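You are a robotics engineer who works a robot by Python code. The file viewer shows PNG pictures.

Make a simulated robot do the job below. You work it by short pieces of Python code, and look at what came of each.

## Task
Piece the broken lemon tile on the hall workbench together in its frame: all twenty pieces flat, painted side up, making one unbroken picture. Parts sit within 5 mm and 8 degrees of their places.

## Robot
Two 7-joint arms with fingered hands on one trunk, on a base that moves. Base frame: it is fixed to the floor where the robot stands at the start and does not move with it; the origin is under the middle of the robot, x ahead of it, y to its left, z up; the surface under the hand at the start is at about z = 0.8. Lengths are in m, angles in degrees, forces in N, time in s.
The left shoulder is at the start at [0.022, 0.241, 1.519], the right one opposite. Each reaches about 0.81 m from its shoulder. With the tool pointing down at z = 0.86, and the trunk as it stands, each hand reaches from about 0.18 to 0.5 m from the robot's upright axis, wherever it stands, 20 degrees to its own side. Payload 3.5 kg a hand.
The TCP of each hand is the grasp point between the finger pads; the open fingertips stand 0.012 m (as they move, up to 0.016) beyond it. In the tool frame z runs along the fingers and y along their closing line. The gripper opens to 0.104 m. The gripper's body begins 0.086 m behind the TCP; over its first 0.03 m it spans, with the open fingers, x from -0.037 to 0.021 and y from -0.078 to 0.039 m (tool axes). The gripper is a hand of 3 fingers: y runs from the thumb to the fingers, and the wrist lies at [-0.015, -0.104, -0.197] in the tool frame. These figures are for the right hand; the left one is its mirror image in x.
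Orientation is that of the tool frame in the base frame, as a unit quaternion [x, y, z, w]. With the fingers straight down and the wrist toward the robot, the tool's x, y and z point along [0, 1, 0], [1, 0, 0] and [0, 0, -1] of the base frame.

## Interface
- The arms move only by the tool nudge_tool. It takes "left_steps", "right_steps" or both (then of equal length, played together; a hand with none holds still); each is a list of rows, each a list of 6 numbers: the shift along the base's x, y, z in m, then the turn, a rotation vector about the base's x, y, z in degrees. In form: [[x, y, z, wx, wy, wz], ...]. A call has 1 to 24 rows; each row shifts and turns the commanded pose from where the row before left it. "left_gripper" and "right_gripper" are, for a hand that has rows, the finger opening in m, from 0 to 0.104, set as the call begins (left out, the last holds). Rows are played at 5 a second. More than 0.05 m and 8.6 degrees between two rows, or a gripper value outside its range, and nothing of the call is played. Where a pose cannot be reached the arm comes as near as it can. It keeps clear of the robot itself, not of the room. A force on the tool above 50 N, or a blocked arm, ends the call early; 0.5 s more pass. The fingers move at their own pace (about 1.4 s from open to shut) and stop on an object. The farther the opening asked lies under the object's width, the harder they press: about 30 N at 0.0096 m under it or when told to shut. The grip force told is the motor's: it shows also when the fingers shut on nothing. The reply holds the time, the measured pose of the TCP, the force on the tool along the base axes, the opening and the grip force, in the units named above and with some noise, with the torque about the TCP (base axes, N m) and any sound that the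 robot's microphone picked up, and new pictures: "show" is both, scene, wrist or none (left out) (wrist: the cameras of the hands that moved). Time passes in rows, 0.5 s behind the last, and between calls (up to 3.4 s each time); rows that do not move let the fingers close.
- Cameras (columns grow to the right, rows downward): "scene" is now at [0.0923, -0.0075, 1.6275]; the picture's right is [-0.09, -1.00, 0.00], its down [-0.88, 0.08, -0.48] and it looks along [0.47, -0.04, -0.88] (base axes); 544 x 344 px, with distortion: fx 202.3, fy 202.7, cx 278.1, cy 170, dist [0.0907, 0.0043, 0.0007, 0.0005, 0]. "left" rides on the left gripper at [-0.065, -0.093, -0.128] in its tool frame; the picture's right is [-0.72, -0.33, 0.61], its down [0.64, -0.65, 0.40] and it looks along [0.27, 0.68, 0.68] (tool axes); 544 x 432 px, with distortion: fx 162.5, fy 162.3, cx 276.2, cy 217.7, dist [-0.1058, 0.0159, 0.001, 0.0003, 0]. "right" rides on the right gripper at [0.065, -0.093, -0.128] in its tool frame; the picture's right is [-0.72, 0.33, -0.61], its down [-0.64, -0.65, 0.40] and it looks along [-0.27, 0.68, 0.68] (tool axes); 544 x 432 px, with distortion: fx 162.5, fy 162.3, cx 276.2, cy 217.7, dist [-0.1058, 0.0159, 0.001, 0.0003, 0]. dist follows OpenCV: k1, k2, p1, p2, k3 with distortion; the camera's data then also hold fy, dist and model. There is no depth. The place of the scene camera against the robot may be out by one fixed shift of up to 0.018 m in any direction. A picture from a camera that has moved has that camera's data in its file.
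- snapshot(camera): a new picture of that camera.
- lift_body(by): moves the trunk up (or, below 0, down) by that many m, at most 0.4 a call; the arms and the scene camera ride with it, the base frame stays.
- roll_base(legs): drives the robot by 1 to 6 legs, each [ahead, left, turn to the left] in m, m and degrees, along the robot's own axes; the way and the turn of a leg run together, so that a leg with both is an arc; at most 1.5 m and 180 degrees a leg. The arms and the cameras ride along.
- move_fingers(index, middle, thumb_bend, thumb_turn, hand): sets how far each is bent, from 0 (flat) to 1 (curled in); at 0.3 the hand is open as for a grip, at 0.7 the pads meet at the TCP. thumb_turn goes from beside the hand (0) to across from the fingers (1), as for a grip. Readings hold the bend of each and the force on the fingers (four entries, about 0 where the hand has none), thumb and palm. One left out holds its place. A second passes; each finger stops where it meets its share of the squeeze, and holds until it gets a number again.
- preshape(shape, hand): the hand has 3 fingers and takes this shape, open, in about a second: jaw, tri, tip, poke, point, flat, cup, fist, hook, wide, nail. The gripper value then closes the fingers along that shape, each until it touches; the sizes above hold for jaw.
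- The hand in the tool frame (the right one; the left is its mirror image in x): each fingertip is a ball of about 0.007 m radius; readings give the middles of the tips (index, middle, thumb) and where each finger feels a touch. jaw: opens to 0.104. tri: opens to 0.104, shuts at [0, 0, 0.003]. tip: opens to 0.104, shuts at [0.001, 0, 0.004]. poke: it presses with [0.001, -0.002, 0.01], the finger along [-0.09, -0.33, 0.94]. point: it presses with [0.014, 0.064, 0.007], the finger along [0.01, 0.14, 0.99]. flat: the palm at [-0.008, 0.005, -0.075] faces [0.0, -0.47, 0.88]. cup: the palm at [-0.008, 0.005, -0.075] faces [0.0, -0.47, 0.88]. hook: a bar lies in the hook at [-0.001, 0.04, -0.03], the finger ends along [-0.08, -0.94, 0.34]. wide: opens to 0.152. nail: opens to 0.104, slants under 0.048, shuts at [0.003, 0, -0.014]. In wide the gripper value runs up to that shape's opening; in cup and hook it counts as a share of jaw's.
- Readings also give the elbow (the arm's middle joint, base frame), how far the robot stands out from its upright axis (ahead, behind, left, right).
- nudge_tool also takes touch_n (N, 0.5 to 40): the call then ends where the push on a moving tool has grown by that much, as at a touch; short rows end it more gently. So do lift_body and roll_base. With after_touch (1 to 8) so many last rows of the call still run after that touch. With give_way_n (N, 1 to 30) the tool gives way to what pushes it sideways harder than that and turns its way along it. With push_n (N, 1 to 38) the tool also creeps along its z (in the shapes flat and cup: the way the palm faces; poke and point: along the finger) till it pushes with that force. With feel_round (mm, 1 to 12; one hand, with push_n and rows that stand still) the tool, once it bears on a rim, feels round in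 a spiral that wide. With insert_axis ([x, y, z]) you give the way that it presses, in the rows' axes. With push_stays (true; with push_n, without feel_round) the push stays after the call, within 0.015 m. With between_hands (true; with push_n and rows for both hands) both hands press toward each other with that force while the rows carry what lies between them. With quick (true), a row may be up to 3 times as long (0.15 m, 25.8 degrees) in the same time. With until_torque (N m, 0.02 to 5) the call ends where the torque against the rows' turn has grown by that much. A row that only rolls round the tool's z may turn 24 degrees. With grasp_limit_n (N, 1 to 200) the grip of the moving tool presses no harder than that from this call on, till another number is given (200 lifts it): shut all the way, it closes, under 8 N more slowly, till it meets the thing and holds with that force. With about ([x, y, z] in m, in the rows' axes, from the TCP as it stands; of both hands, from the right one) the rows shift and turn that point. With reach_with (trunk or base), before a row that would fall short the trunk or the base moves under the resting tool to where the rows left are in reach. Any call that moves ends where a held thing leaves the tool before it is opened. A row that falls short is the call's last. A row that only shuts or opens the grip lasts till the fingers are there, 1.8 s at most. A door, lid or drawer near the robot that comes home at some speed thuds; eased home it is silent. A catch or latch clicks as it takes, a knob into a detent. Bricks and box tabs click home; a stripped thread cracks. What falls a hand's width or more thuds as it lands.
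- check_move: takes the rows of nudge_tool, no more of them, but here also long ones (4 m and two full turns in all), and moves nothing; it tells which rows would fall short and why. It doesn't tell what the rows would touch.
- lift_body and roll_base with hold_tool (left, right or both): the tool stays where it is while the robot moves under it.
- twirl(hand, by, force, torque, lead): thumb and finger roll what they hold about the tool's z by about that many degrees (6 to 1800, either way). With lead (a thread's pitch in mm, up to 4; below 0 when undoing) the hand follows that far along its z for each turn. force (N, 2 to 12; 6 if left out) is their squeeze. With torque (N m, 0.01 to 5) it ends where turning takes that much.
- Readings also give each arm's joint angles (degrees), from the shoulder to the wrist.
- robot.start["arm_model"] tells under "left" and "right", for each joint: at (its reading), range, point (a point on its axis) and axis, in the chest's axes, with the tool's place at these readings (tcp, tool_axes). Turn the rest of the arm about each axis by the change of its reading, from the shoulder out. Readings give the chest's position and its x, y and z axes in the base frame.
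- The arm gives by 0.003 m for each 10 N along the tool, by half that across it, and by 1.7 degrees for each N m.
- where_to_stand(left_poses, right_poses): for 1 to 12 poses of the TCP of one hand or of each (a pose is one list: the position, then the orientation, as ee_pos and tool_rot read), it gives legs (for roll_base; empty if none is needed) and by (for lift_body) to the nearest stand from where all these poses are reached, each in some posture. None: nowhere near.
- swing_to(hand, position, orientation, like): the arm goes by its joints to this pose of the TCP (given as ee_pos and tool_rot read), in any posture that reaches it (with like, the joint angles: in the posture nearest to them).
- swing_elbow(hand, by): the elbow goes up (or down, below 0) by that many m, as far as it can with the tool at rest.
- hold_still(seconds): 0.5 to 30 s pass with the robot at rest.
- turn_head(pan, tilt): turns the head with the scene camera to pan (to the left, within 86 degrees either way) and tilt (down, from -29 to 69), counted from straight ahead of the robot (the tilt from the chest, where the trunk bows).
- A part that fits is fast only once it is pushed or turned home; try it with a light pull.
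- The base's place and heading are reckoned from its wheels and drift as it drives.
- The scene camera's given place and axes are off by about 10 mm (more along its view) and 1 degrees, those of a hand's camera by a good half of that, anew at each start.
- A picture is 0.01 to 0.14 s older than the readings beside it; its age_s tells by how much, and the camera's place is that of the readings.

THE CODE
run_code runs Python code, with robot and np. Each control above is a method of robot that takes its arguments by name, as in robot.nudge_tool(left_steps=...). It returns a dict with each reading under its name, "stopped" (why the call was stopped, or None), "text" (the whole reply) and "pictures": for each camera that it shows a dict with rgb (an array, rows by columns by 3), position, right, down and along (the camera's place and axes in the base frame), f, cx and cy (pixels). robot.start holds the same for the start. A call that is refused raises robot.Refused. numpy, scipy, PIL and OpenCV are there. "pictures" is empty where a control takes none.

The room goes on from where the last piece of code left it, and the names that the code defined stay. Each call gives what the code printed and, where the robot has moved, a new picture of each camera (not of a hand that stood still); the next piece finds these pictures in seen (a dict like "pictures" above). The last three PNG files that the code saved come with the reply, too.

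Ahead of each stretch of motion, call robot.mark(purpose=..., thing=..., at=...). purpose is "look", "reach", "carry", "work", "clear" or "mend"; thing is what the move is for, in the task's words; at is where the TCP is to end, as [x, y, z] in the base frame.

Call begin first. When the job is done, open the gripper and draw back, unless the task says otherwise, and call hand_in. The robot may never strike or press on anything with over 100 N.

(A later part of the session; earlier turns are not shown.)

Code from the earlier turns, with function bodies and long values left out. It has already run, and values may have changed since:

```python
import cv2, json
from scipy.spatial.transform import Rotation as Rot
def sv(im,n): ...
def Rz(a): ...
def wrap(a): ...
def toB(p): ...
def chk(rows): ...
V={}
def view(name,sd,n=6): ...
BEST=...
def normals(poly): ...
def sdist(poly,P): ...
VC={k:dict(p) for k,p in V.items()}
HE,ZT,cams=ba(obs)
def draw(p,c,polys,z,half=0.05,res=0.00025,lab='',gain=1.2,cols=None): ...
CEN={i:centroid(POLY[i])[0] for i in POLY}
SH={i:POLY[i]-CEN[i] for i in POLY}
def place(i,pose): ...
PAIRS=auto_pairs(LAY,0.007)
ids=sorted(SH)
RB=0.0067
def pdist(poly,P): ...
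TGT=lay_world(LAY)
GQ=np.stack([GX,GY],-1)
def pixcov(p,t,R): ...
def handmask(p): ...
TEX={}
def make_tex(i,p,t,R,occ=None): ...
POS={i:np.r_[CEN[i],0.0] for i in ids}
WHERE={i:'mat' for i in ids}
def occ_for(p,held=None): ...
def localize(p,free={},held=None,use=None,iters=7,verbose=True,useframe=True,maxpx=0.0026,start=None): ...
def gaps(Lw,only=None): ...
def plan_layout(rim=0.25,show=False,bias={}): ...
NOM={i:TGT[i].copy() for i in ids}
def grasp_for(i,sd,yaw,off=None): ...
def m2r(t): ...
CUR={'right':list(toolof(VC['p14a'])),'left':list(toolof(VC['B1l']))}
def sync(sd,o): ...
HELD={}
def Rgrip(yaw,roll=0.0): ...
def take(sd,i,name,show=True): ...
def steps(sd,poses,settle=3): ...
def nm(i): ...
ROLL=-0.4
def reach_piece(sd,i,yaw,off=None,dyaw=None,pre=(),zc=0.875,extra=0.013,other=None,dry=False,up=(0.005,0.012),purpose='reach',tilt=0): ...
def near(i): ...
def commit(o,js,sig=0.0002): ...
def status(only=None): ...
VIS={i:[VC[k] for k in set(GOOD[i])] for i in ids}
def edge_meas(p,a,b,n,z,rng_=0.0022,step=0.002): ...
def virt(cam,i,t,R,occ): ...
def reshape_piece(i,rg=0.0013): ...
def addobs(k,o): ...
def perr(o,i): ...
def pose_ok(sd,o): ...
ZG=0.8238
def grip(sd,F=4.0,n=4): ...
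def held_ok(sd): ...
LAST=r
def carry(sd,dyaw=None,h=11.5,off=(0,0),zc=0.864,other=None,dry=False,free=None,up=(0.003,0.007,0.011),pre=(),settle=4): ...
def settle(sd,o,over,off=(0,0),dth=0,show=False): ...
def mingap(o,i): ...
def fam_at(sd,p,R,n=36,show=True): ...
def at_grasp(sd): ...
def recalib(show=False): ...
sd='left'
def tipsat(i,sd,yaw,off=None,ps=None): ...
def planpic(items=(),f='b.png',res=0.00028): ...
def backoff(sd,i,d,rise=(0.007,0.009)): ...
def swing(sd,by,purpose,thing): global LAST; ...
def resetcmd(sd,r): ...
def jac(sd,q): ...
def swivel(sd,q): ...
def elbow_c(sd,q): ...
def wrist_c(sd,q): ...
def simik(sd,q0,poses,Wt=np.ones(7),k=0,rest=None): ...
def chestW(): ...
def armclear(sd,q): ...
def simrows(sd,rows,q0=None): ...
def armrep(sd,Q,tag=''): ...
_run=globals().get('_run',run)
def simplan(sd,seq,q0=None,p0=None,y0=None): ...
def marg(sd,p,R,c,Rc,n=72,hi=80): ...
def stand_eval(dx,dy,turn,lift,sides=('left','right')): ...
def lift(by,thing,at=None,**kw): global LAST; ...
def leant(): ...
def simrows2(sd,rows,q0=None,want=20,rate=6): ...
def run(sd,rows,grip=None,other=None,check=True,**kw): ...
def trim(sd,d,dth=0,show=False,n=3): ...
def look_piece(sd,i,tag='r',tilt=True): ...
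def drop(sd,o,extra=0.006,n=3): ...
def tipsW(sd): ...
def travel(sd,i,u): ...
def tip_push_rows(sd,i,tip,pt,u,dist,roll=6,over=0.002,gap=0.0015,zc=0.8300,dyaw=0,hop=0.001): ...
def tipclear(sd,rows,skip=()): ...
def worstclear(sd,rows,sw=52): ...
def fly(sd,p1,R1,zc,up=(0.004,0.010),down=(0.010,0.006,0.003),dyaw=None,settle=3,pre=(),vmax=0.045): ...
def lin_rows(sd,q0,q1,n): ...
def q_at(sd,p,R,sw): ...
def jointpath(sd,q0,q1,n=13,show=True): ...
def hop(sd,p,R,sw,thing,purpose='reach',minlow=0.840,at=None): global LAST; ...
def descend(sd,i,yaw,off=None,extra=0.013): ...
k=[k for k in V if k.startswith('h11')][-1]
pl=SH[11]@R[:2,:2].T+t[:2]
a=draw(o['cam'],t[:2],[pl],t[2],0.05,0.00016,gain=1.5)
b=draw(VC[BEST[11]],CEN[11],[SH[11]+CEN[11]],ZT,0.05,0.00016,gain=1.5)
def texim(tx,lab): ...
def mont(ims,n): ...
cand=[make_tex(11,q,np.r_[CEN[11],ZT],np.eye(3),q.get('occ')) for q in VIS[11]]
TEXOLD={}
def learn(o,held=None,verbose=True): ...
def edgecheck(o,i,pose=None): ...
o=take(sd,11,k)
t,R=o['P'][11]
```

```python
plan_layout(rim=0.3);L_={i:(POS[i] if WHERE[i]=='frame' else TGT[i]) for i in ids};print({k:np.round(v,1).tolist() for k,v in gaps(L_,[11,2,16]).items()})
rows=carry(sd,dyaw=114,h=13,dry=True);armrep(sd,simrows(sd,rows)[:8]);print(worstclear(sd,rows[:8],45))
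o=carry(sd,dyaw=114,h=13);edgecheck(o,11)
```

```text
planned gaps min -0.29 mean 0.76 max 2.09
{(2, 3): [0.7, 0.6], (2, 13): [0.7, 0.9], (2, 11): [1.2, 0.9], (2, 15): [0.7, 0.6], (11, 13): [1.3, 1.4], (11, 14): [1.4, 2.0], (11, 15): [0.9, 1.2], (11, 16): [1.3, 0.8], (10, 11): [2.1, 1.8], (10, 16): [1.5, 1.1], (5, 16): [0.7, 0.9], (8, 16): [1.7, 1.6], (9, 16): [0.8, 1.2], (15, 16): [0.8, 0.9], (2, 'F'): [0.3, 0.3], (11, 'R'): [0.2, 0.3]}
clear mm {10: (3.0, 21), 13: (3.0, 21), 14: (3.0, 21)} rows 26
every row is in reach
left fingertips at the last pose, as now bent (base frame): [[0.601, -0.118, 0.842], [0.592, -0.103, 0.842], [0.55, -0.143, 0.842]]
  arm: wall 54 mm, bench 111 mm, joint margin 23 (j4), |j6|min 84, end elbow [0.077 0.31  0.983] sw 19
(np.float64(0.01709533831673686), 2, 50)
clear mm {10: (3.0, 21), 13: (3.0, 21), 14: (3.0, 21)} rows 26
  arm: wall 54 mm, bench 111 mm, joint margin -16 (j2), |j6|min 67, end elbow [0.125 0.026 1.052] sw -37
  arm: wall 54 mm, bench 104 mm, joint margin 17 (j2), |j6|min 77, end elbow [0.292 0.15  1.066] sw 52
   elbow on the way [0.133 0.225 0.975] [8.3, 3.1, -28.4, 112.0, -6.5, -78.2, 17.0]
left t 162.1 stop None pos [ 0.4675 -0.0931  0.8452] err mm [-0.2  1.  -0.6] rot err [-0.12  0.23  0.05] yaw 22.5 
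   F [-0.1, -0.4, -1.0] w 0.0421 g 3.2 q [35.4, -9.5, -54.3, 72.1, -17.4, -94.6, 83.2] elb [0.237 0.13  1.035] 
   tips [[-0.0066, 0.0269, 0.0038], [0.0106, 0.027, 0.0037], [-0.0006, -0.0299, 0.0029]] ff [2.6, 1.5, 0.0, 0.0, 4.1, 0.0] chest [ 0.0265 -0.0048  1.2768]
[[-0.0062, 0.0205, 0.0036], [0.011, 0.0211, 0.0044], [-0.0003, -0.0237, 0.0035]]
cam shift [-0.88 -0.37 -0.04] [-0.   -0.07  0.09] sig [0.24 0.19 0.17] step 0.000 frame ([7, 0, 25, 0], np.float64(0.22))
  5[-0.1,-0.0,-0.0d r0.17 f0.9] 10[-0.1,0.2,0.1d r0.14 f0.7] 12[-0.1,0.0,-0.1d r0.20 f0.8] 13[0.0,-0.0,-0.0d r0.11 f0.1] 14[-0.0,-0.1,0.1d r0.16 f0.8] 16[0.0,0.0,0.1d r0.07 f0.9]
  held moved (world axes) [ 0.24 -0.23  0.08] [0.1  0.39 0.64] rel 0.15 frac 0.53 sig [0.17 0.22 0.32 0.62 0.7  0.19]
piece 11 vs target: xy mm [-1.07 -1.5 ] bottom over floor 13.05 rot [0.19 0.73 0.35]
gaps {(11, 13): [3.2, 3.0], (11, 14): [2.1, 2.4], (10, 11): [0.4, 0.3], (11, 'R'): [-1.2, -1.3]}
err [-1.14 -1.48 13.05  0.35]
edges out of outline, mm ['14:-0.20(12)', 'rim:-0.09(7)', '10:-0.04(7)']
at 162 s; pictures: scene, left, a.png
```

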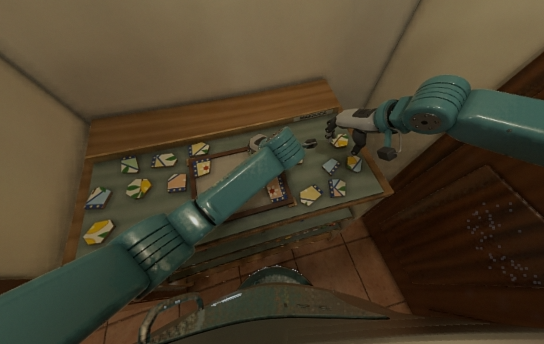

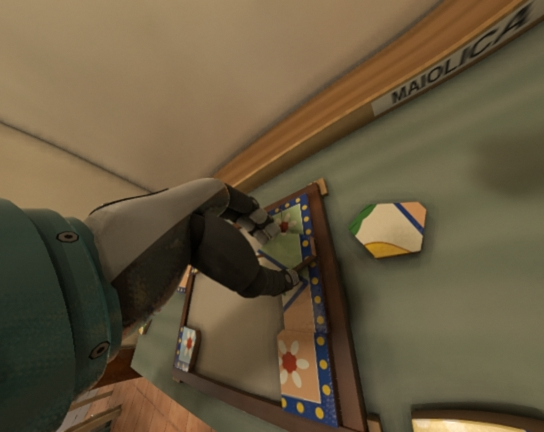

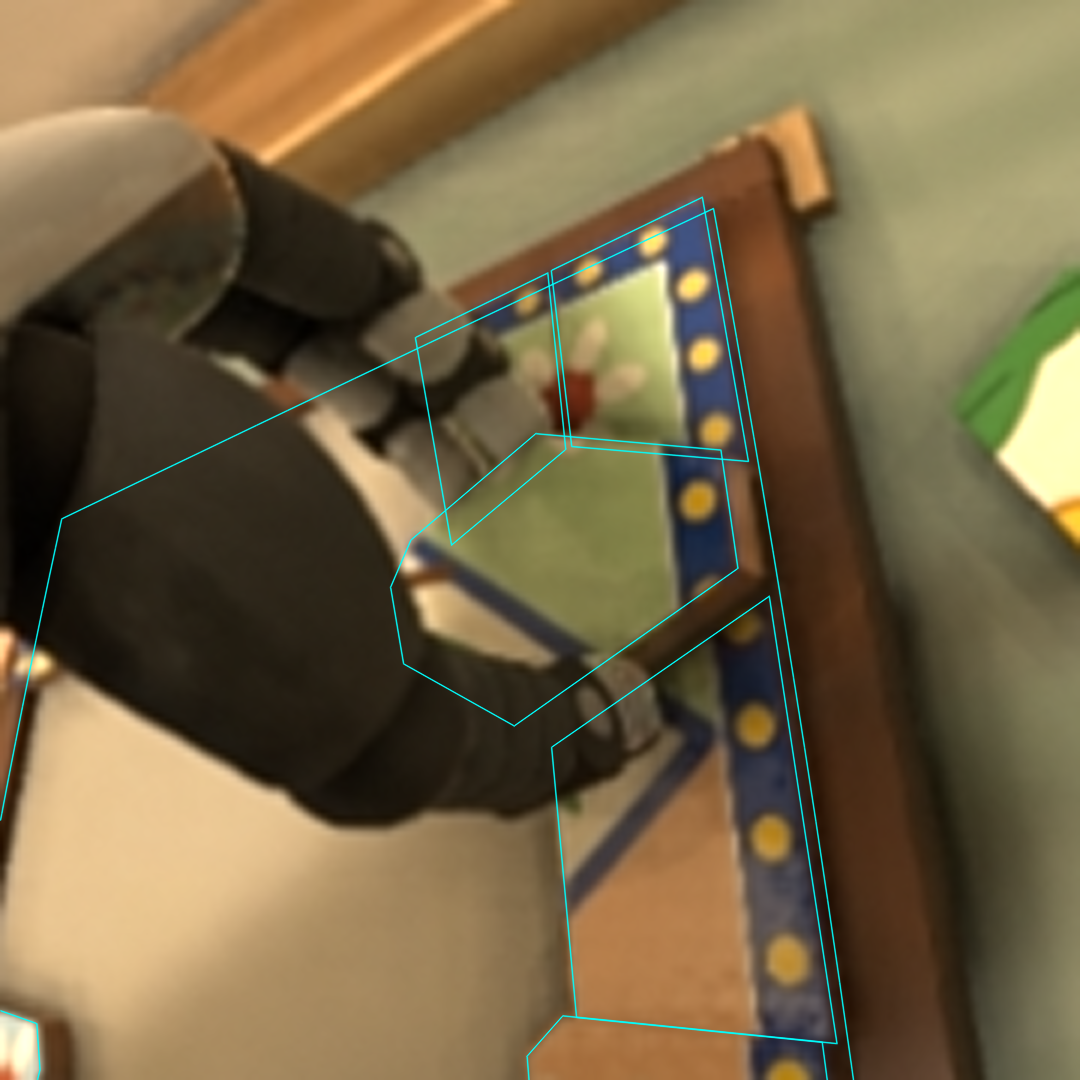

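```python
o=settle(sd,o,'piece',off=(-0.1,0.2),show=True)
if mingap(o,11)>0.25 and abs(perr(o,11)[1])<1.0: o=drop(sd,o);learn(o)
```

```text
left t 163.2 stop None pos [ 0.4687 -0.092   0.8424] err mm [-0.1  0.4  0.7] rot err [-0.12  0.23 -0.01] yaw 22.1 
   F [0.7, 0.4, 0.6] w 0.0421 g 3.8 q [37.1, -7.7, -57.4, 72.0, -13.8, -94.4, 85.4] elb [0.247 0.136 1.035] 
   tips [[-0.0066, 0.0269, 0.0038], [0.0106, 0.027, 0.0037], [-0.0006, -0.0299, 0.0029]] ff [2.5, 1.9, 0.0, 0.1, 4.3, 0.0] chest [ 0.0265 -0.0049  1.2767]
[[-0.0065, 0.0211, 0.0043], [0.0116, 0.0223, 0.0049], [-0.0005, -0.0245, 0.0033]] [0.36, 0.05, -0.07]
cam shift [-0.69 -0.58  0.02] [ 0.03 -0.13  0.1 ] sig [0.23 0.18 0.16] step 0.001 frame ([7, 0, 24, 0], np.float64(0.2))
  5[-0.0,-0.0,0.0d r0.17 f0.9] 10[-0.0,0.1,0.1d r0.16 f0.7] 12[-0.0,0.0,0.0d r0.21 f0.8] 13[-0.0,-0.0,-0.0d r0.13 f0.1] 14[-0.0,-0.2,0.1d r0.18 f0.8] 16[0.0,0.0,0.1d r0.06 f0.9]
  held moved (world axes) [ 0.22 -0.25  0.04] [0.18 0.48 0.76] rel 0.16 frac 0.53 sig [0.18 0.22 0.32 0.63 0.73 0.19]
piece 11 vs target: xy mm [0.42 0.66] bottom over floor 8.98 rot [ 0.26  0.85 -0.  ]
gaps {(11, 13): [0.8, 0.8], (11, 14): [1.4, 2.1], (10, 11): [2.6, 2.3], (11, 'R'): [0.9, 1.0]}
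err [ 0.34  0.68  8.98 -0.01]
left t 164.8 stop None pos [ 0.4686 -0.092   0.8424] err mm [-0.2  0.5  0.7] rot err [-0.12  0.23 -0.01] yaw 22.1 
   F [0.1, 0.5, 0.6] w 0.0502 g 0.0 q [37.1, -7.7, -57.4, 72.0, -13.9, -94.4, 85.3] elb [0.247 0.136 1.035] 
   tips [[-0.0061, 0.0316, 0.0043], [0.0115, 0.0319, 0.0043], [-0.0009, -0.0345, 0.003]] ff [0.0, 0.3, 0.0, 0.0, 0.0, 0.0] chest [ 0.0265 -0.0048  1.2767]
None
11 [ 0.4635 -0.0926  0.8292] [  0.51   0.25 114.18] sig [0.29 0.46 0.68 0.56 1.37 0.23]
cam shift [-0.75 -0.57  0.06] [ 0.03 -0.12  0.09] sig [0.24 0.19 0.17] step 0.000 frame ([7, 0, 24, 0], np.float64(0.21))
  5[-0.0,-0.0,0.0d r0.17 f0.9] 10[-0.0,0.1,0.1d r0.18 f0.7] 11[-0.3,0.5,0.5d r0.17 f0.7] 12[-0.0,0.0,0.0d r0.21 f0.8] 13[-0.0,-0.1,-0.1d r0.14 f0.1] 14[-0.1,-0.2,0.1d r0.17 f0.8] 16[0.0,0.0,0.1d r0.07 f0.9]
shift [-0.27  0.52  0.5 ]
gaps {(11, 13): [0.9, 0.6], (11, 14): [1.8, 2.1], (10, 11): [2.6, 2.6], (11, 'R'): [1.4, 1.4]}
at 165 s; pictures: scene, left, a.png
```

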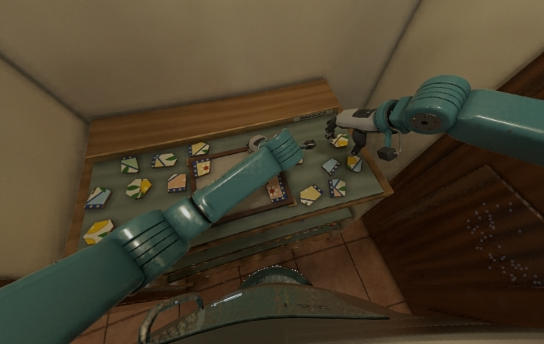

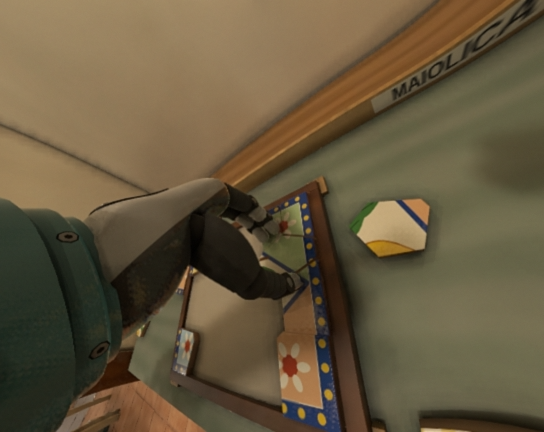

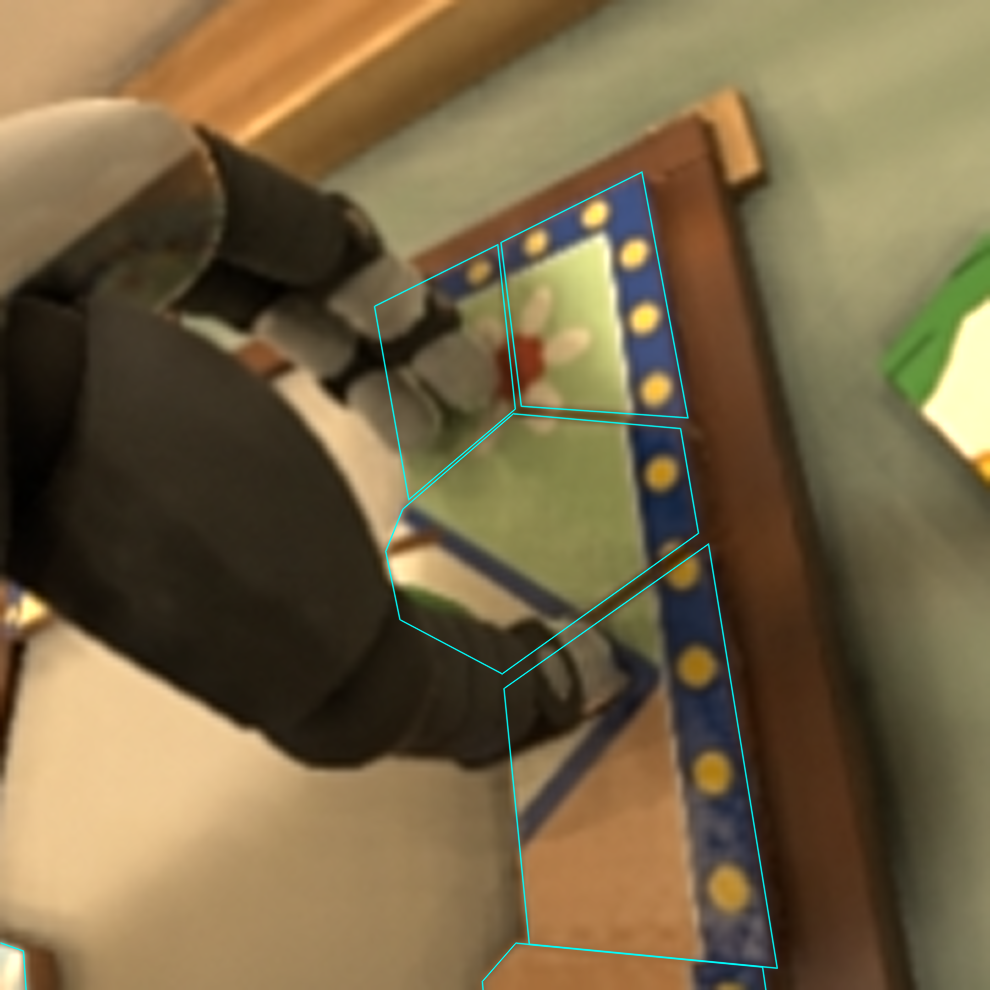

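```python
def tip_push_rows(sd,i,tip,pt,u,dist,roll=6,over=0.0015,gap=0.002,zc=0.8300,dyaw=0,hop=0.002):
    """rows that dip one side of the hand (tip 2: thumb, tip (0,1): both fingers) behind pt and press along u"""
    u=np.array(u,float)/np.linalg.norm(u);T=np.array(LAST[sd+'_fingertips']);tl=T[list(np.atleast_1d(tip))].mean(0)
    p0,R0=CUR[sd];a=roll*(-1 if tl[1]<0 else 1);Rf=lambda f,g:Rz(dyaw*g)@R0@Rot.from_euler('x',a*f,degrees=True).as_matrix()
    c0=p0+R0@tl;cs=np.r_[np.array(pt)-u*(RB+gap),zc];ce=cs+np.r_[u*(gap+dist+over),0];far=np.linalg.norm((cs-c0)[:2])
    n=int(max(np.ceil(far/0.022),np.ceil(abs(dyaw)/8),1));way=[]
    if far>0.012 or abs(dyaw)>8:
        way=[(c0+[0,0,hop],0,0)]*(hop>0.0025)
        for f in np.arange(1,n+1)/n:
            s=f*f*(3-2*f)*0.5+f*0.5;way.append((np.r_[c0[:2]+(cs[:2]-c0[:2])*s,c0[2]+hop*(1 if f<1 else 0)],0.6*f,f))
    way+=[(np.r_[cs[:2],(c0[2]+2*zc)/3],0.85,1),(cs,1,1),(cs,1,1),((cs+ce)/2,1,1),(ce,1,1)]
    return steps(sd,[(c-Rf(f,g)@tl,Rf(f,g)) for c,f,g in way],settle=2)
def aim(i,u,lat=0):
    """point of the outline from which u runs through the centroid (shifted sideways by lat)"""
    u=np.array(u,float)/np.linalg.norm(u);c=POS[i][:2]+lat*np.array([-u[1],u[0]]);s=np.arange(0.06,0,-0.0001);d=pdist(place(i,POS[i]),c-s[:,None]*u)
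    return c-(s[np.argmax(d<RB)]-RB)*u
def press(sd,i,rows,also=()):
    robot.mark(purpose='work',thing=nm(i),at=toB(m2r(CUR[sd][0]+rows[:,:3].sum(0))).tolist())
    r=run(sd,rows,check=True);print(r.get(sd+'_touch'),r.get(sd+'_mean force'));o=look_piece(sd,i,'p')
    if also: status(list(also))
    return o
plan_layout(rim=0.3);L_={i:(POS[i] if WHERE[i]=='frame' else TGT[i]) for i in ids};print({k:np.round(v,1).tolist() for k,v in gaps(L_,[15,2,16]).items()})
print(np.round(place(11,POS[11]),4));u=(0.55,-0.83);pt=aim(11,u);print(pt)
rows=tip_push_rows(sd,11,2,pt,u,0.002,roll=2,hop=0.003);print(np.round(rows,4));tipclear(sd,rows);print(chk({sd:rows}))
```

```text
planned gaps min -0.36 mean 0.67 max 1.91
{(3, 15): [0.7, 1.3], (2, 3): [0.5, 0.6], (2, 13): [1.0, 1.5], (2, 11): [0.6, 0.5], (2, 15): [0.8, 0.9], (11, 15): [0.4, 0.5], (11, 16): [1.1, 0.6], (10, 16): [1.6, 1.3], (5, 16): [0.7, 1.0], (8, 16): [1.5, 1.5], (7, 15): [0.6, 0.4], (9, 15): [0.9, 0.6], (9, 16): [0.6, 1.1], (15, 16): [0.9, 1.2], (2, 'F'): [0.1, 0.3]}
[[ 0.4516 -0.061 ]
 [ 0.4672 -0.0566]
 [ 0.4757 -0.0614]
 [ 0.4889 -0.0923]
 [ 0.4739 -0.1287]
 [ 0.4541 -0.129 ]
 [ 0.4372 -0.0866]]
[ 0.447  -0.0678]
[[ 0.      0.      0.003   0.      0.      0.    ]
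 [ 0.0026  0.0135  0.0002  0.1483 -0.3715 -0.0007]
 [ 0.0036  0.0185  0.0002  0.1483 -0.3715 -0.0007]
 [ 0.0026  0.0135 -0.0028  0.1483 -0.3715 -0.0007]
 [-0.     -0.     -0.0051  0.1854 -0.4643 -0.0009]
 [-0.     -0.     -0.0025  0.1112 -0.2786 -0.0005]
 [ 0.      0.      0.      0.      0.      0.    ]
 [ 0.0015 -0.0023  0.      0.      0.      0.    ]
 [ 0.0015 -0.0023  0.      0.      0.      0.    ]
 [ 0.      0.      0.      0.      0.      0.    ]
 [ 0.      0.      0.      0.      0.      0.    ]]
0 [0.84   0.84   0.8411] ['13:3.9', '13:3.9', '10:5.0']
1 [0.8404 0.8405 0.8411] ['13:4.3', '13:4.8', '10:5.0']
2 [0.8409 0.8409 0.8411] ['13:5.2', '13:16.7', '11:5.7']
3 [0.8384 0.8384 0.8381] ['13:11.2', '13:27.5', '11:5.4']
4 [0.8335 0.8336 0.8327] ['13:9.4', '13:26.5', '11:2.4']
5 [0.8312 0.8312 0.83  ] ['13:8.9', '13:26.3', '11:1.8']
7 [0.8312 0.8312 0.83  ] ['13:6.4', '13:23.8', '11:-0.7']
8 [0.8312 0.8312 0.83  ] ['13:3.9', '13:21.2', '11:-3.1']
every row is in reach
left fingertips at the last pose, as now bent (base frame): [[0.61, -0.072, 0.832], [0.602, -0.057, 0.832], [0.552, -0.102, 0.83]]
at 165 s; pictures: scene
```

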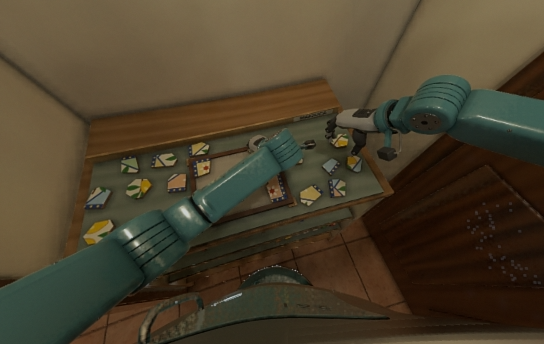

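```python
o=press(sd,11,rows,also=[13]);learn(o)
```

```text
arm: wall 192 mm, bench 118 mm, joint margin 15 (j2), |j6|min 94, end elbow [0.246 0.172 1.024] sw 32
  arm: wall 189 mm, bench 122 mm, joint margin 18 (j2), |j6|min 94, end elbow [0.253 0.175 1.027] sw 35
left t 167.1 stop None pos [ 0.4813 -0.052   0.8336] err mm [ 0.8 -0.4 -1.2] rot err [-0.08  0.14 -0.27] yaw 21.8 
   F [-1.9, 1.4, 0.2] w 0.0517 g 0.1 q [39.0, 1.3, -63.1, 78.3, -8.3, -94.5, 89.1] elb [0.264 0.177 1.033] 
   tips [[-0.0062, 0.0322, 0.0048], [0.011, 0.0334, 0.0042], [0.0007, -0.0351, 0.0029]] ff [0.0, 0.0, 0.1, 0.0, 1.9, 0.1] chest [ 0.0265 -0.0047  1.2759]
[None, None, [-0.0043, -0.0309, 0.0036]] [-1.1, 1.34, 0.24]
11 [ 0.4652 -0.094   0.8292] [  0.81   0.12 113.71] sig [0.16 0.18 0.39 0.5  0.92 0.19]
cam shift [-0.47 -0.49 -0.61] [-0.03 -0.09  0.07] sig [0.19 0.15 0.13] step 0.001 frame ([10, 0, 10, 10], np.float64(0.38))
  5[-0.1,-0.1,0.1d r0.23 f0.5] 10[0.0,-0.0,-0.0d r0.20 f0.9] 11[1.7,-1.4,-0.5d r0.11 f0.8] 12[-0.1,0.0,-0.0d r0.13 f0.7] 13[0.5,-0.1,-0.2d r0.14 f0.8] 14[0.0,-0.1,-0.0d r0.06 f0.8] 16[-0.0,0.0,0.1d r0.05 f0.9]
shift [ 1.73 -1.43 -0.53]
gaps {(11, 13): [0.1, 0.0], (11, 14): [-0.4, 0.3], (10, 11): [3.8, 3.4], (11, 'R'): [-0.1, 0.0]}
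gaps {(13, 14): [0.8, 1.5], (11, 13): [0.1, 0.0], (13, 'F'): [0.1, 0.1]}
at 167 s; pictures: scene, left, a.png
```

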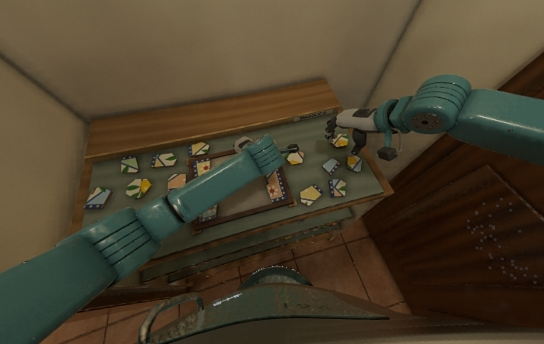

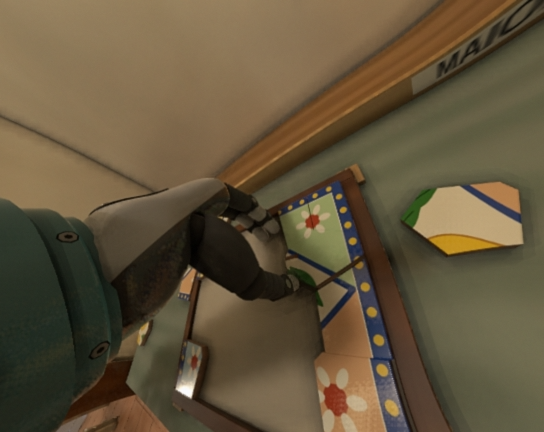

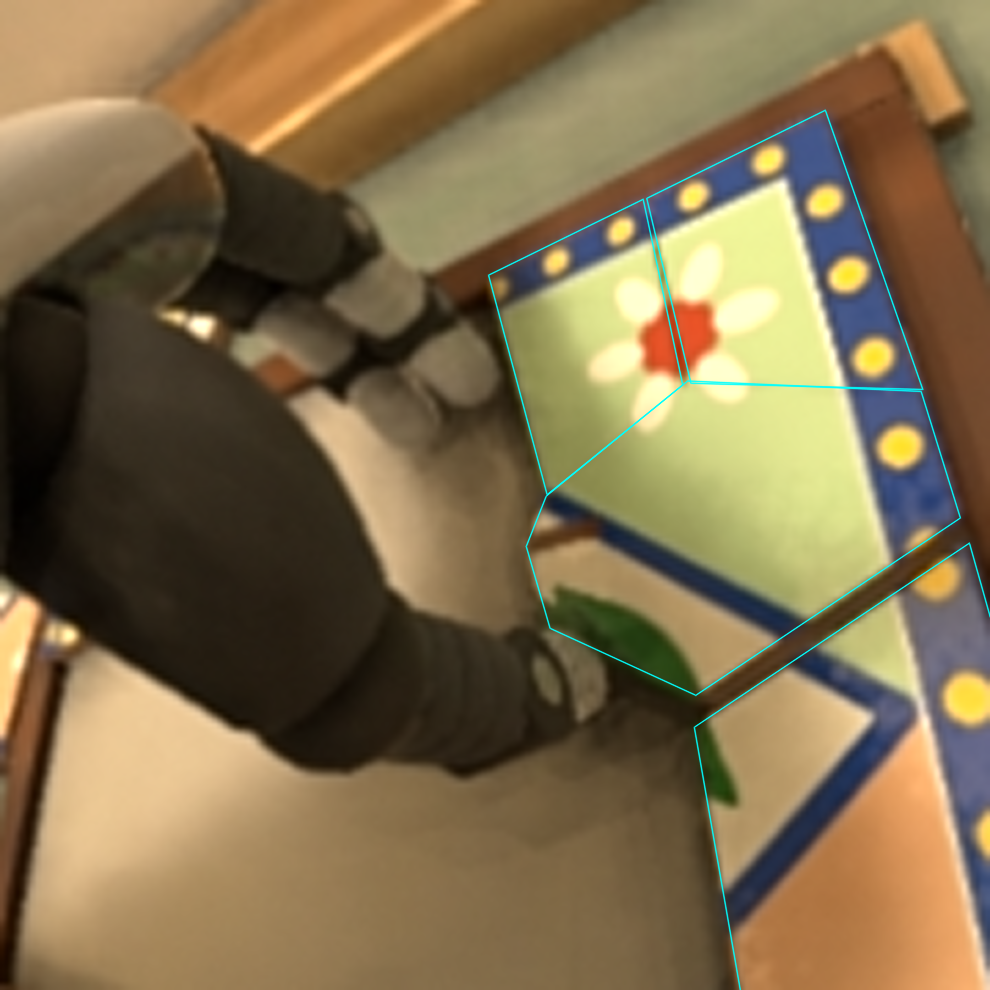

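```python
def nomerr():
    print({i:np.round(np.r_[(POS[i][:2]-NOM[i][:2])*1e3,wrap(POS[i][2]-NOM[i][2])],1).tolist() for i in ids if WHERE[i]=='frame'})
nomerr()
for i in (8,9,7,3,2,16,4): print(i,len(VIS[i]),'%.2f'%(reshape_piece(i)*1e3),end=' | ')
print();plan_layout(rim=0.2,show=True)
for yaw in (-16,-12,-8,-4):
    g=grasp_for(8,'left',yaw);print(yaw,{k:(np.round(v,4) if k in('tcp','w','dy','off') else v) for k,v in g.items()})
pre=[[-0.002,0.003,0,0,0,0]]
rows=reach_piece(sd,8,-10,zc=0.868,pre=pre,up=(0.006,0.010),dry=True);armrep(sd,simrows(sd,rows));armrep(sd,simrows2(sd,rows));print(worstclear(sd,rows,60))
```

```text
{1: [0.5, 0.8, 0.2], 5: [-1.2, 0.4, 0.3], 10: [-1.9, -1.5, 0.2], 11: [1.6, -1.2, -0.4], 12: [-0.6, 0.7, 0.8], 13: [0.9, -0.5, -0.2], 14: [0.9, -1.4, 0.7]}
8 12 0.08 | 9 6 0.27 | 7 12 0.07 | 3 12 0.92 | 2 11 0.18 | 16 9 0.31 | 4 9 0.02 | 
planned gaps min -0.19 mean 0.75 max 2.73
{(1, 20): [0.8, 0.6], (1, 4): [0.8, 0.3], (3, 20): [0.5, 0.7], (3, 7): [0.7, 0.6], (3, 15): [0.8, 0.9], (2, 3): [0.5, 0.7], (2, 13): [1.3, 1.2], (2, 11): [0.6, 0.5], (2, 15): [0.6, 0.6], (11, 15): [1.3, 1.7], (11, 16): [2.7, 1.7], (10, 16): [1.3, 0.7], (5, 8): [0.1, -0.2], (5, 16): [0.9, 1.0], (8, 19): [0.4, 0.4], (8, 9): [0.2, 0.1], (8, 16): [1.8, 1.8], (17, 19): [0.9, 0.5], (17, 18): [1.0, 1.1], (12, 17): [0.9, 0.4], (12, 18): [1.1, 0.8], (6, 12): [0.2, 0.6], (6, 18): [0.9, 0.5], (6, 7): [0.1, 2.1], (4, 20): [1.2, 0.8], (4, 6): [0.5, 0.4], (4, 7): [0.9, 0.8], (18, 19): [0.6, 1.1], (7, 20): [0.8, 0.9], (7, 18): [0.8, 1.3], (7, 9): [0.3, 0.5], (7, 15): [1.0, 0.9], (9, 19): [1.4, 1.1], (9, 18): [0.6, 0.8], (9, 15): [0.8, 0.7], (9, 16): [1.1, 1.4], (15, 16): [0.7, 0.6], (20, 'F'): [0.5, 0.5], (3, 'F'): [0.2, 0.2], (2, 'F'): [0.1, 0.2], (8, 'N'): [0.3, 0.1], (19, 'N'): [0.5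, 0.5], (17, 'N'): [0.7, 0.5], (6, 'L'): [0.3, -0.2], (4, 'L'): [0.9, 0.3]}
-16 {'i': 8, 'sd': 'left', 'yaw': -16, 'off': np.float64(0.001), 'tcp': array([0.475 , 0.1711]), 'w': np.float64(0.0567), 'dy': np.float64(0.0004), 'angs': [1, 1, -7], 'worst': np.float64(7.0640508070038175)}
-12 {'i': 8, 'sd': 'left', 'yaw': -12, 'off': np.float64(0.001), 'tcp': array([0.4752, 0.1711]), 'w': np.float64(0.0567), 'dy': np.float64(-0.0008), 'angs': [-3, -3, -3], 'worst': np.float64(3.06405080700382)}
-8 {'i': 8, 'sd': 'left', 'yaw': -8, 'off': np.float64(0.001), 'tcp': array([0.4755, 0.1711]), 'w': np.float64(0.0571), 'dy': np.float64(-0.002), 'angs': [-7, -7, 1], 'worst': np.float64(6.688509929107401)}
-4 {'i': 8, 'sd': 'left', 'yaw': -4, 'off': np.float64(0.002), 'tcp': array([0.4755, 0.1702]), 'w': np.float64(0.0576), 'dy': np.float64(-0.0032), 'angs': [-11, -6, 5], 'worst': np.float64(10.688509929107394)}
{'i': 8, 'sd': 'left', 'yaw': -10, 'off': np.float64(0.001), 'tcp': array([0.4753, 0.1711]), 'w': np.float64(0.0568), 'dy': np.float64(-0.0014), 'angs': [-5, -5, -1], 'worst': np.float64(4.688509929107396)}
clear mm {8: (4.6, 13), 11: (4.1, 0), 13: (5.8, 0)} rows 19
every row is in reach
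left fingertips at the last pose, as now bent (base frame): [[0.572, 0.13, 0.821], [0.573, 0.147, 0.821], [0.505, 0.136, 0.822]]
  arm: wall -42 mm, bench 128 mm, joint margin 17 (j6), |j6|min 58, end elbow [0.22  0.427 1.087] sw 72
  arm: wall -15 mm, bench 110 mm, joint margin 18 (j6), |j6|min 60, end elbow [0.195 0.414 1.06 ] sw 62
(np.float64(-0.013531586502994596), 10, 60)
at 167 s; pictures: scene
```

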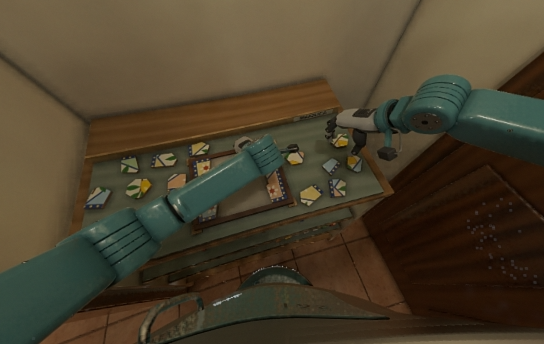

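```python
def rise(sd,i,back=(0,0),z=0.876,w=None):
    dz=z-CUR[sd][0][2];rows=([[back[0],back[1],0,0,0,0]] if np.any(back) else [])+[[0,0,dz*f,0,0,0] for f in (0.2,0.4,0.4)]
    robot.mark(purpose='clear',thing=nm(i),at=toB(m2r(CUR[sd][0]+[back[0],back[1],dz])).tolist())
    r=_run(sd,rows,grip=w,check=False);leant()
    nb=[j for j in near(i)+[i] if WHERE[j]=='frame'];k='u%d_%d'%(i,len(V));o=localize(view(k,sd),free={j:(0.0004,0.8) for j in nb});sync(sd,o);commit(o,nb);status([i]);learn(o);o['name']=k;VC[k]=o['cam']
    if max(np.sqrt(np.diag(o['C'])[:3]))<0.0005: addobs(k,o)
    return o
def fetch(sd,i,yaw,sw,off=None,zh=0.868,extra=0.013,F=3.5):
    g=grasp_for(i,sd,yaw,off);hop(sd,np.r_[g['tcp'],zh],Rgrip(yaw,ROLL),sw,nm(i),at=np.r_[g['tcp'],ZG])
    o=descend(sd,i,yaw,g['off'],extra)
    if pose_ok(sd,o): o=grip(sd,F=F);print(held_ok(sd));edgecheck(o,i)
    return o
def hoptest(sd,i,yaw,sws=(10,20,30),z0=0.876,zh=0.868):
    q0=simrows(sd,np.array([[0,0,z0-CUR[sd][0][2],0,0,0]]))[-1];g=grasp_for(i,sd,yaw)
    for sw in sws:
        q1=q_at(sd,np.r_[g['tcp'],zh],Rgrip(yaw,ROLL),sw);P,low=jointpath(sd,q0,q1,show=False);print('   sw',sw,np.round(q1),'low %.3f high %.3f xmax %.3f'%(low.min(),P[:,2].max(),P[:,0].max()))
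hoptest(sd,8,-12)
o=rise(sd,11,(-0.002,0.003))
o=fetch(sd,8,-12,20,off=0.0)
```

```text
arm: wall 142 mm, bench 91 mm, joint margin 14 (j6), |j6|min 77, end elbow [0.118 0.269 0.975] sw 10
   sw 10 [  4.   8.  -1. 116.   8. -77.   2.] low 0.847 high 0.876 xmax 0.478
  arm: wall 112 mm, bench 93 mm, joint margin 14 (j6), |j6|min 76, end elbow [0.127 0.307 0.984] sw 20
   sw 20 [  4.  17.  -6. 116.  10. -76.  11.] low 0.835 high 0.876 xmax 0.478
  arm: wall 79 mm, bench 97 mm, joint margin 14 (j6), |j6|min 74, end elbow [0.14  0.342 0.998] sw 30
   sw 30 [  5.  25. -13. 116.  13. -74.  20.] low 0.826 high 0.876 xmax 0.478
left t 168.3 stop None pos [ 0.4772 -0.0489  0.8766] err mm [-1.3 -0.3 -0.3] rot err [-0.09  0.14 -0.17] yaw 21.9 
   F [0.1, 0.8, -0.1] w 0.0512 g 0.1 q [41.1, 2.8, -62.3, 86.2, -6.2, -101.7, 87.0] elb [0.272 0.186 1.039] 
   tips [[-0.0062, 0.0322, 0.0048], [0.011, 0.0334, 0.0042], [0.0, -0.0329, 0.0034]] ff [0.0, 0.0, 0.1, 0.0, 0.0, 0.0] chest [ 0.0266 -0.0049  1.2759]
cam shift [-0.56 -0.56 -1.35] [-0.02 -0.11  0.09] sig [0.25 0.18 0.15] step 0.002 frame ([13, 19, 30, 12], np.float64(0.2))
  5[-0.0,-0.0,0.1d r0.32 f0.8] 10[-0.0,0.0,0.1d r0.18 f0.9] 11[-0.2,-0.0,-0.2d r0.12 f0.9] 12[-0.0,0.1,-0.2d r0.17 f0.8] 13[0.1,0.0,-0.1d r0.10 f0.8] 14[0.0,0.0,-0.0d r0.07 f0.8] 16[-0.0,0.0,0.1d r0.05 f0.9]
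gaps {(11, 13): [0.4, 0.3], (11, 14): [-0.2, 0.6], (10, 11): [3.7, 3.2], (11, 'R'): [-0.1, 0.0]}
  arm: wall 111 mm, bench 93 mm, joint margin 13 (j6), |j6|min 76, end elbow [0.127 0.307 0.984] sw 20
lowest tip 0.8361
Traceback (most recent call last):
  File "code133", line 19, in <module>
    o=fetch(sd,8,-12,20,off=0.0)
  File "code133", line 9, in fetch
    g=grasp_for(i,sd,yaw,off);hop(sd,np.r_[g['tcp'],zh],Rgrip(yaw,ROLL),sw,nm(i),at=np.r_[g['tcp'],ZG])
                              ~~~^^^^^^^^^^^^^^^^^^^^^^^^^^^^^^^^^^^^^^^^^^^^^^^^^^^^^^^^^^^^^^^^^^^^^^
  File "code124", line 4, in hop
    if low.min()<minlow or min(armclear(sd,q)[0] for q in np.linspace(LAST[sd+'_joint angles'],q1,13))<0.02: raise RuntimeError('joint path not clear')
                                                                                                             ^^^^^^^^^^^^^^^^^^^^^^^^^^^^^^^^^^^^^^^^^^
RuntimeError: joint path not clear
at 168 s; pictures: scene, left
```

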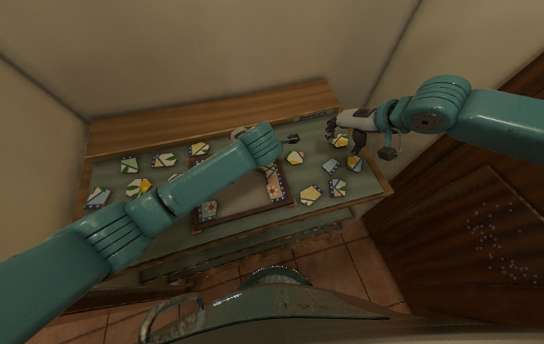

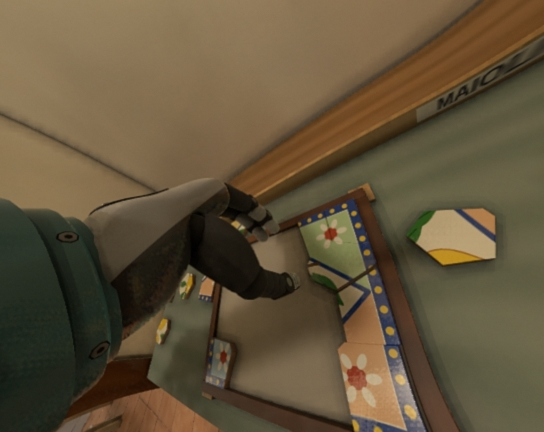

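```python
o=fetch(sd,8,-12,13,off=0.0,zh=0.882)
```

```text
arm: wall 133 mm, bench 93 mm, joint margin 13 (j6), |j6|min 80, end elbow [0.125 0.279 0.977] sw 13
lowest tip 0.8517
left t 170.8 stop None pos [0.4775 0.1719 0.8817] err mm [ 0.7 -0.1 -0.1] rot err [0.12 0.26 0.03] yaw -11.7 
   F [-1.7, 0.0, 0.3] w 0.0512 g 0.0 q [4.4, 11.7, -2.1, 117.4, 9.3, -79.3, 5.5] elb [0.125 0.282 0.979] 
   tips [[-0.0062, 0.0322, 0.0048], [0.011, 0.0334, 0.0042], [-0.0001, -0.0331, 0.0038]] ff [0.0, 0.1, 0.1, 0.0, 0.0, 0.0] chest [ 0.0265 -0.0048  1.2769]
cam shift [-1.43 -0.24 -0.57] [-0.02 -0.13  0.04] sig [0.2  0.14 0.13] step 0.001 frame ([37, 1, 1, 31], np.float64(0.11))
  1[0.0,0.4,0.1d r0.11 f0.8] 3[-0.0,0.0,-0.0d r0.13 f0.1] 4[-0.0,-0.1,0.0d r0.12 f0.8] 6[-0.0,-0.0,0.0d r0.15 f0.7] 7[-0.0,0.0,0.0d r0.09 f0.3] 8[-0.1,-0.1,-0.1d r0.14 f0.7] 9[0.1,0.0,-0.0d r0.08 f0.5] 10[-0.1,-0.1,0.0d r0.16 f0.4] 11[0.0,-0.0,0.1d r0.06 f0.8] 12[-0.4,-0.3,-0.0d r0.17 f0.9] 13[0.1,0.0,-0.1d r0.07 f0.7] 14[0.1,0.0,0.0d r0.12 f0.7] 16[0.0,0.0,-0.0d r0.06 f0.5]
clear mm {8: (4.9, 2)} rows 8
  arm: wall 131 mm, bench 96 mm, joint margin 29 (j4), |j6|min 68, end elbow [0.111 0.281 0.977] sw 14
  arm: wall 131 mm, bench 96 mm, joint margin 29 (j4), |j6|min 68, end elbow [0.111 0.281 0.977] sw 14
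left t 172.5 stop None pos [0.4792 0.1718 0.8245] err mm [ 0.5 -0.2 -0.6] rot err [ 0.   -0.28 -0.14] yaw -11.8 
   F [0.4, 1.1, 0.4] w 0.0686 g 0.1 q [1.9, 13.2, -5.0, 108.3, 8.7, -66.7, 7.4] elb [0.114 0.29  0.98 ] 
   tips [[-0.0064, 0.0421, 0.0045], [0.0108, 0.0425, 0.0039], [0.0004, -0.043, 0.0026]] ff [0.1, 0.0, 0.1, 0.0, 0.0, 0.1] chest [ 0.0266 -0.0048  1.2764]
cam shift [-1.9  -0.7  -0.48] [-0.17 -0.14  0.05] sig [0.17 0.13 0.16] step 0.004 frame ([31, 0, 0, 30], np.float64(0.07))
  1[0.1,0.4,0.0d r0.12 f0.8] 4[-0.0,-0.1,-0.1d r0.14 f0.8] 6[0.0,-0.0,0.0d r0.17 f0.7] 7[0.0,0.0,0.1d r0.06 f0.4] 8[0.1,0.1,0.0d r0.17 f0.7] 11[0.0,-0.0,0.1d r0.07 f0.8] 12[-0.3,-0.3,-0.2d r0.16 f0.7] 13[0.1,0.0,-0.0d r0.07 f0.7] 14[0.0,0.1,0.1d r0.11 f0.7]
tool error mm [ 0.61 -1.15  0.63] [-0.14 -0.29 -0.02] None
left t 173.8 stop None pos [0.478  0.1736 0.8245] err mm [-0.1  0.4  0.3] rot err [ 0.   -0.28 -0.14] yaw -11.8 
   F [0.1, -1.0, 0.1] w 0.0537 g 3.6 q [1.7, 13.3, -4.9, 108.5, 8.8, -66.7, 7.4] elb [0.112 0.294 0.981] 
   tips [[-0.0066, 0.0328, 0.0035], [0.0107, 0.0341, 0.0039], [-0.0003, -0.035, 0.0033]] ff [1.5, 1.2, 0.1, 0.0, 2.7, 0.0] chest [ 0.0265 -0.0048  1.2764]
[[-0.0055, 0.027, 0.0039], [0.0113, 0.0278, 0.004], [0.0002, -0.0283, 0.0038]]
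cam shift [-1.55 -0.65  0.05] [-0.15 -0.13  0.05] sig [0.17 0.13 0.16] step 0.002 frame ([30, 0, 0, 30], np.float64(0.1))
  1[0.1,0.4,0.1d r0.12 f0.8] 4[-0.0,-0.1,-0.0d r0.14 f0.8] 6[0.0,-0.0,0.0d r0.16 f0.7] 7[0.0,0.0,0.1d r0.07 f0.5] 8[-0.3,-0.0,-0.4d r0.17 f0.6] 11[0.0,-0.0,0.2d r0.07 f0.8] 12[-0.3,-0.2,-0.2d r0.17 f0.7] 13[0.1,0.1,0.0d r0.07 f0.7] 14[0.0,0.1,0.1d r0.12 f0.7]
in hand [-0.16 -0.74  3.03] tool [0.4752 0.1722 0.8245]
True
edges out of outline, mm ['5:-0.21(25)', 'rim:-0.03(6)']
at 174 s; pictures: scene, left, a.png
```

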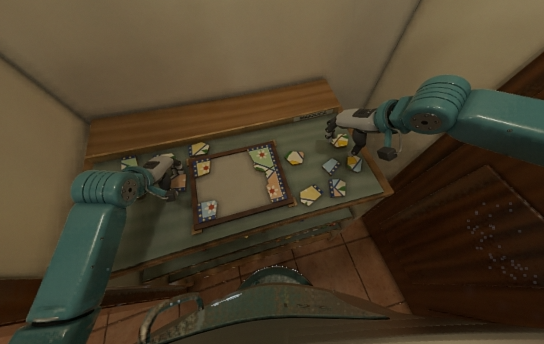

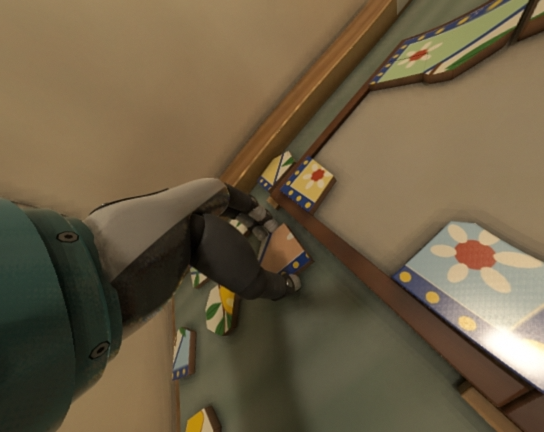

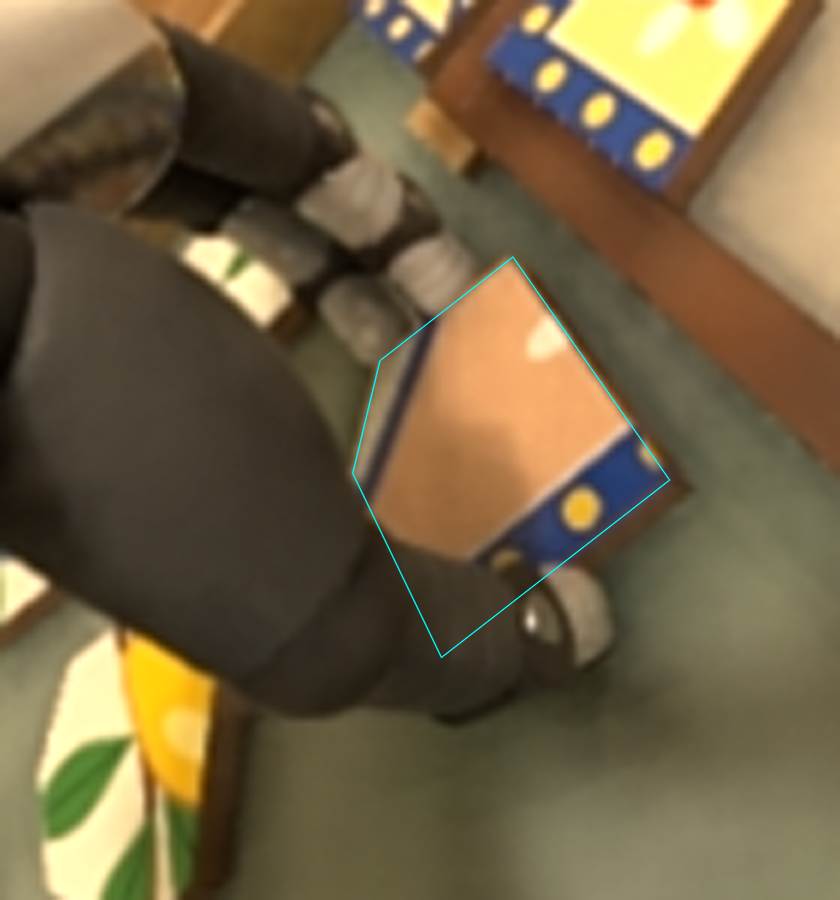

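```python
o=carry(sd,h=12.5,off=(0.5,1.0));edgecheck(o,8)
```

```text
clear mm {5: (2.5, 15)} rows 20
  arm: wall 123 mm, bench 98 mm, joint margin 7 (j2), |j6|min 67, end elbow [0.049 0.139 0.988] sw -18
  arm: wall 123 mm, bench 98 mm, joint margin 20 (j2), |j6|min 67, end elbow [0.112 0.19  0.975] sw 4
left t 177.9 stop None pos [ 0.3654 -0.0582  0.8441] err mm [-0.3 -2.  -0.5] rot err [ 0.16 -0.13 -0.  ] yaw -1.5 
   F [-0.1, -0.4, 0.3] w 0.0528 g 3.5 q [13.1, 2.8, -54.1, 106.0, -24.4, -90.4, 59.0] elb [0.145 0.209 0.978] 
   tips [[-0.0066, 0.0328, 0.0035], [0.0107, 0.0341, 0.0039], [-0.0011, -0.035, 0.0034]] ff [2.0, 1.0, 0.0, 0.0, 3.2, 0.0] chest [ 0.0266 -0.0048  1.2763]
[[-0.0057, 0.0265, 0.0037], [0.0115, 0.0282, 0.0045], [-0.0002, -0.0293, 0.0025]]
cam shift [-0.25 -1.2  -0.62] [-0.06 -0.14  0.03] sig [0.15 0.15 0.16] step 0.001 frame ([0, 21, 5, 5], np.float64(0.15))
  5[0.0,-0.0,0.0d r0.14 f0.8] 10[0.0,-0.0,-0.0d r0.17 f0.8] 11[-0.0,0.0,0.2d r0.06 f0.8] 12[0.1,-0.1,-0.0d r0.16 f0.8] 13[0.0,-0.0,-0.1d r0.09 f0.7] 14[-0.0,-0.0,-0.0d r0.12 f0.7] 15[-0.0,0.0,-0.0d r0.15 f0.8] 16[0.0,0.0,0.1d r0.07 f0.8] 17[0.0,0.0,0.0d r0.18 f0.8] 18[-0.0,-0.0,0.0d r0.11 f0.4] 19[-0.0,-0.0,-0.0d r0.19 f0.5] 20[-0.0,0.0,0.0d r0.05 f0.9]
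  held moved (world axes) [-0.32  0.02 -0.25] [-0.17  0.02  1.45] rel 0.19 frac 0.60 sig [0.25 0.23 0.31 0.64 0.58 0.5 ]
piece 8 vs target: xy mm [0.23 0.87] bottom over floor 11.26 rot [-0.09  0.14  1.35]
gaps {(5, 8): [0.3, 1.3], (8, 'N'): [1.1, -0.3]}
err [ 0.22  0.86 11.26  1.35]
edges out of outline, mm ['5:0.14(25)', 'rim:0.24(5)']
at 178 s; pictures: scene, left, a.png
```

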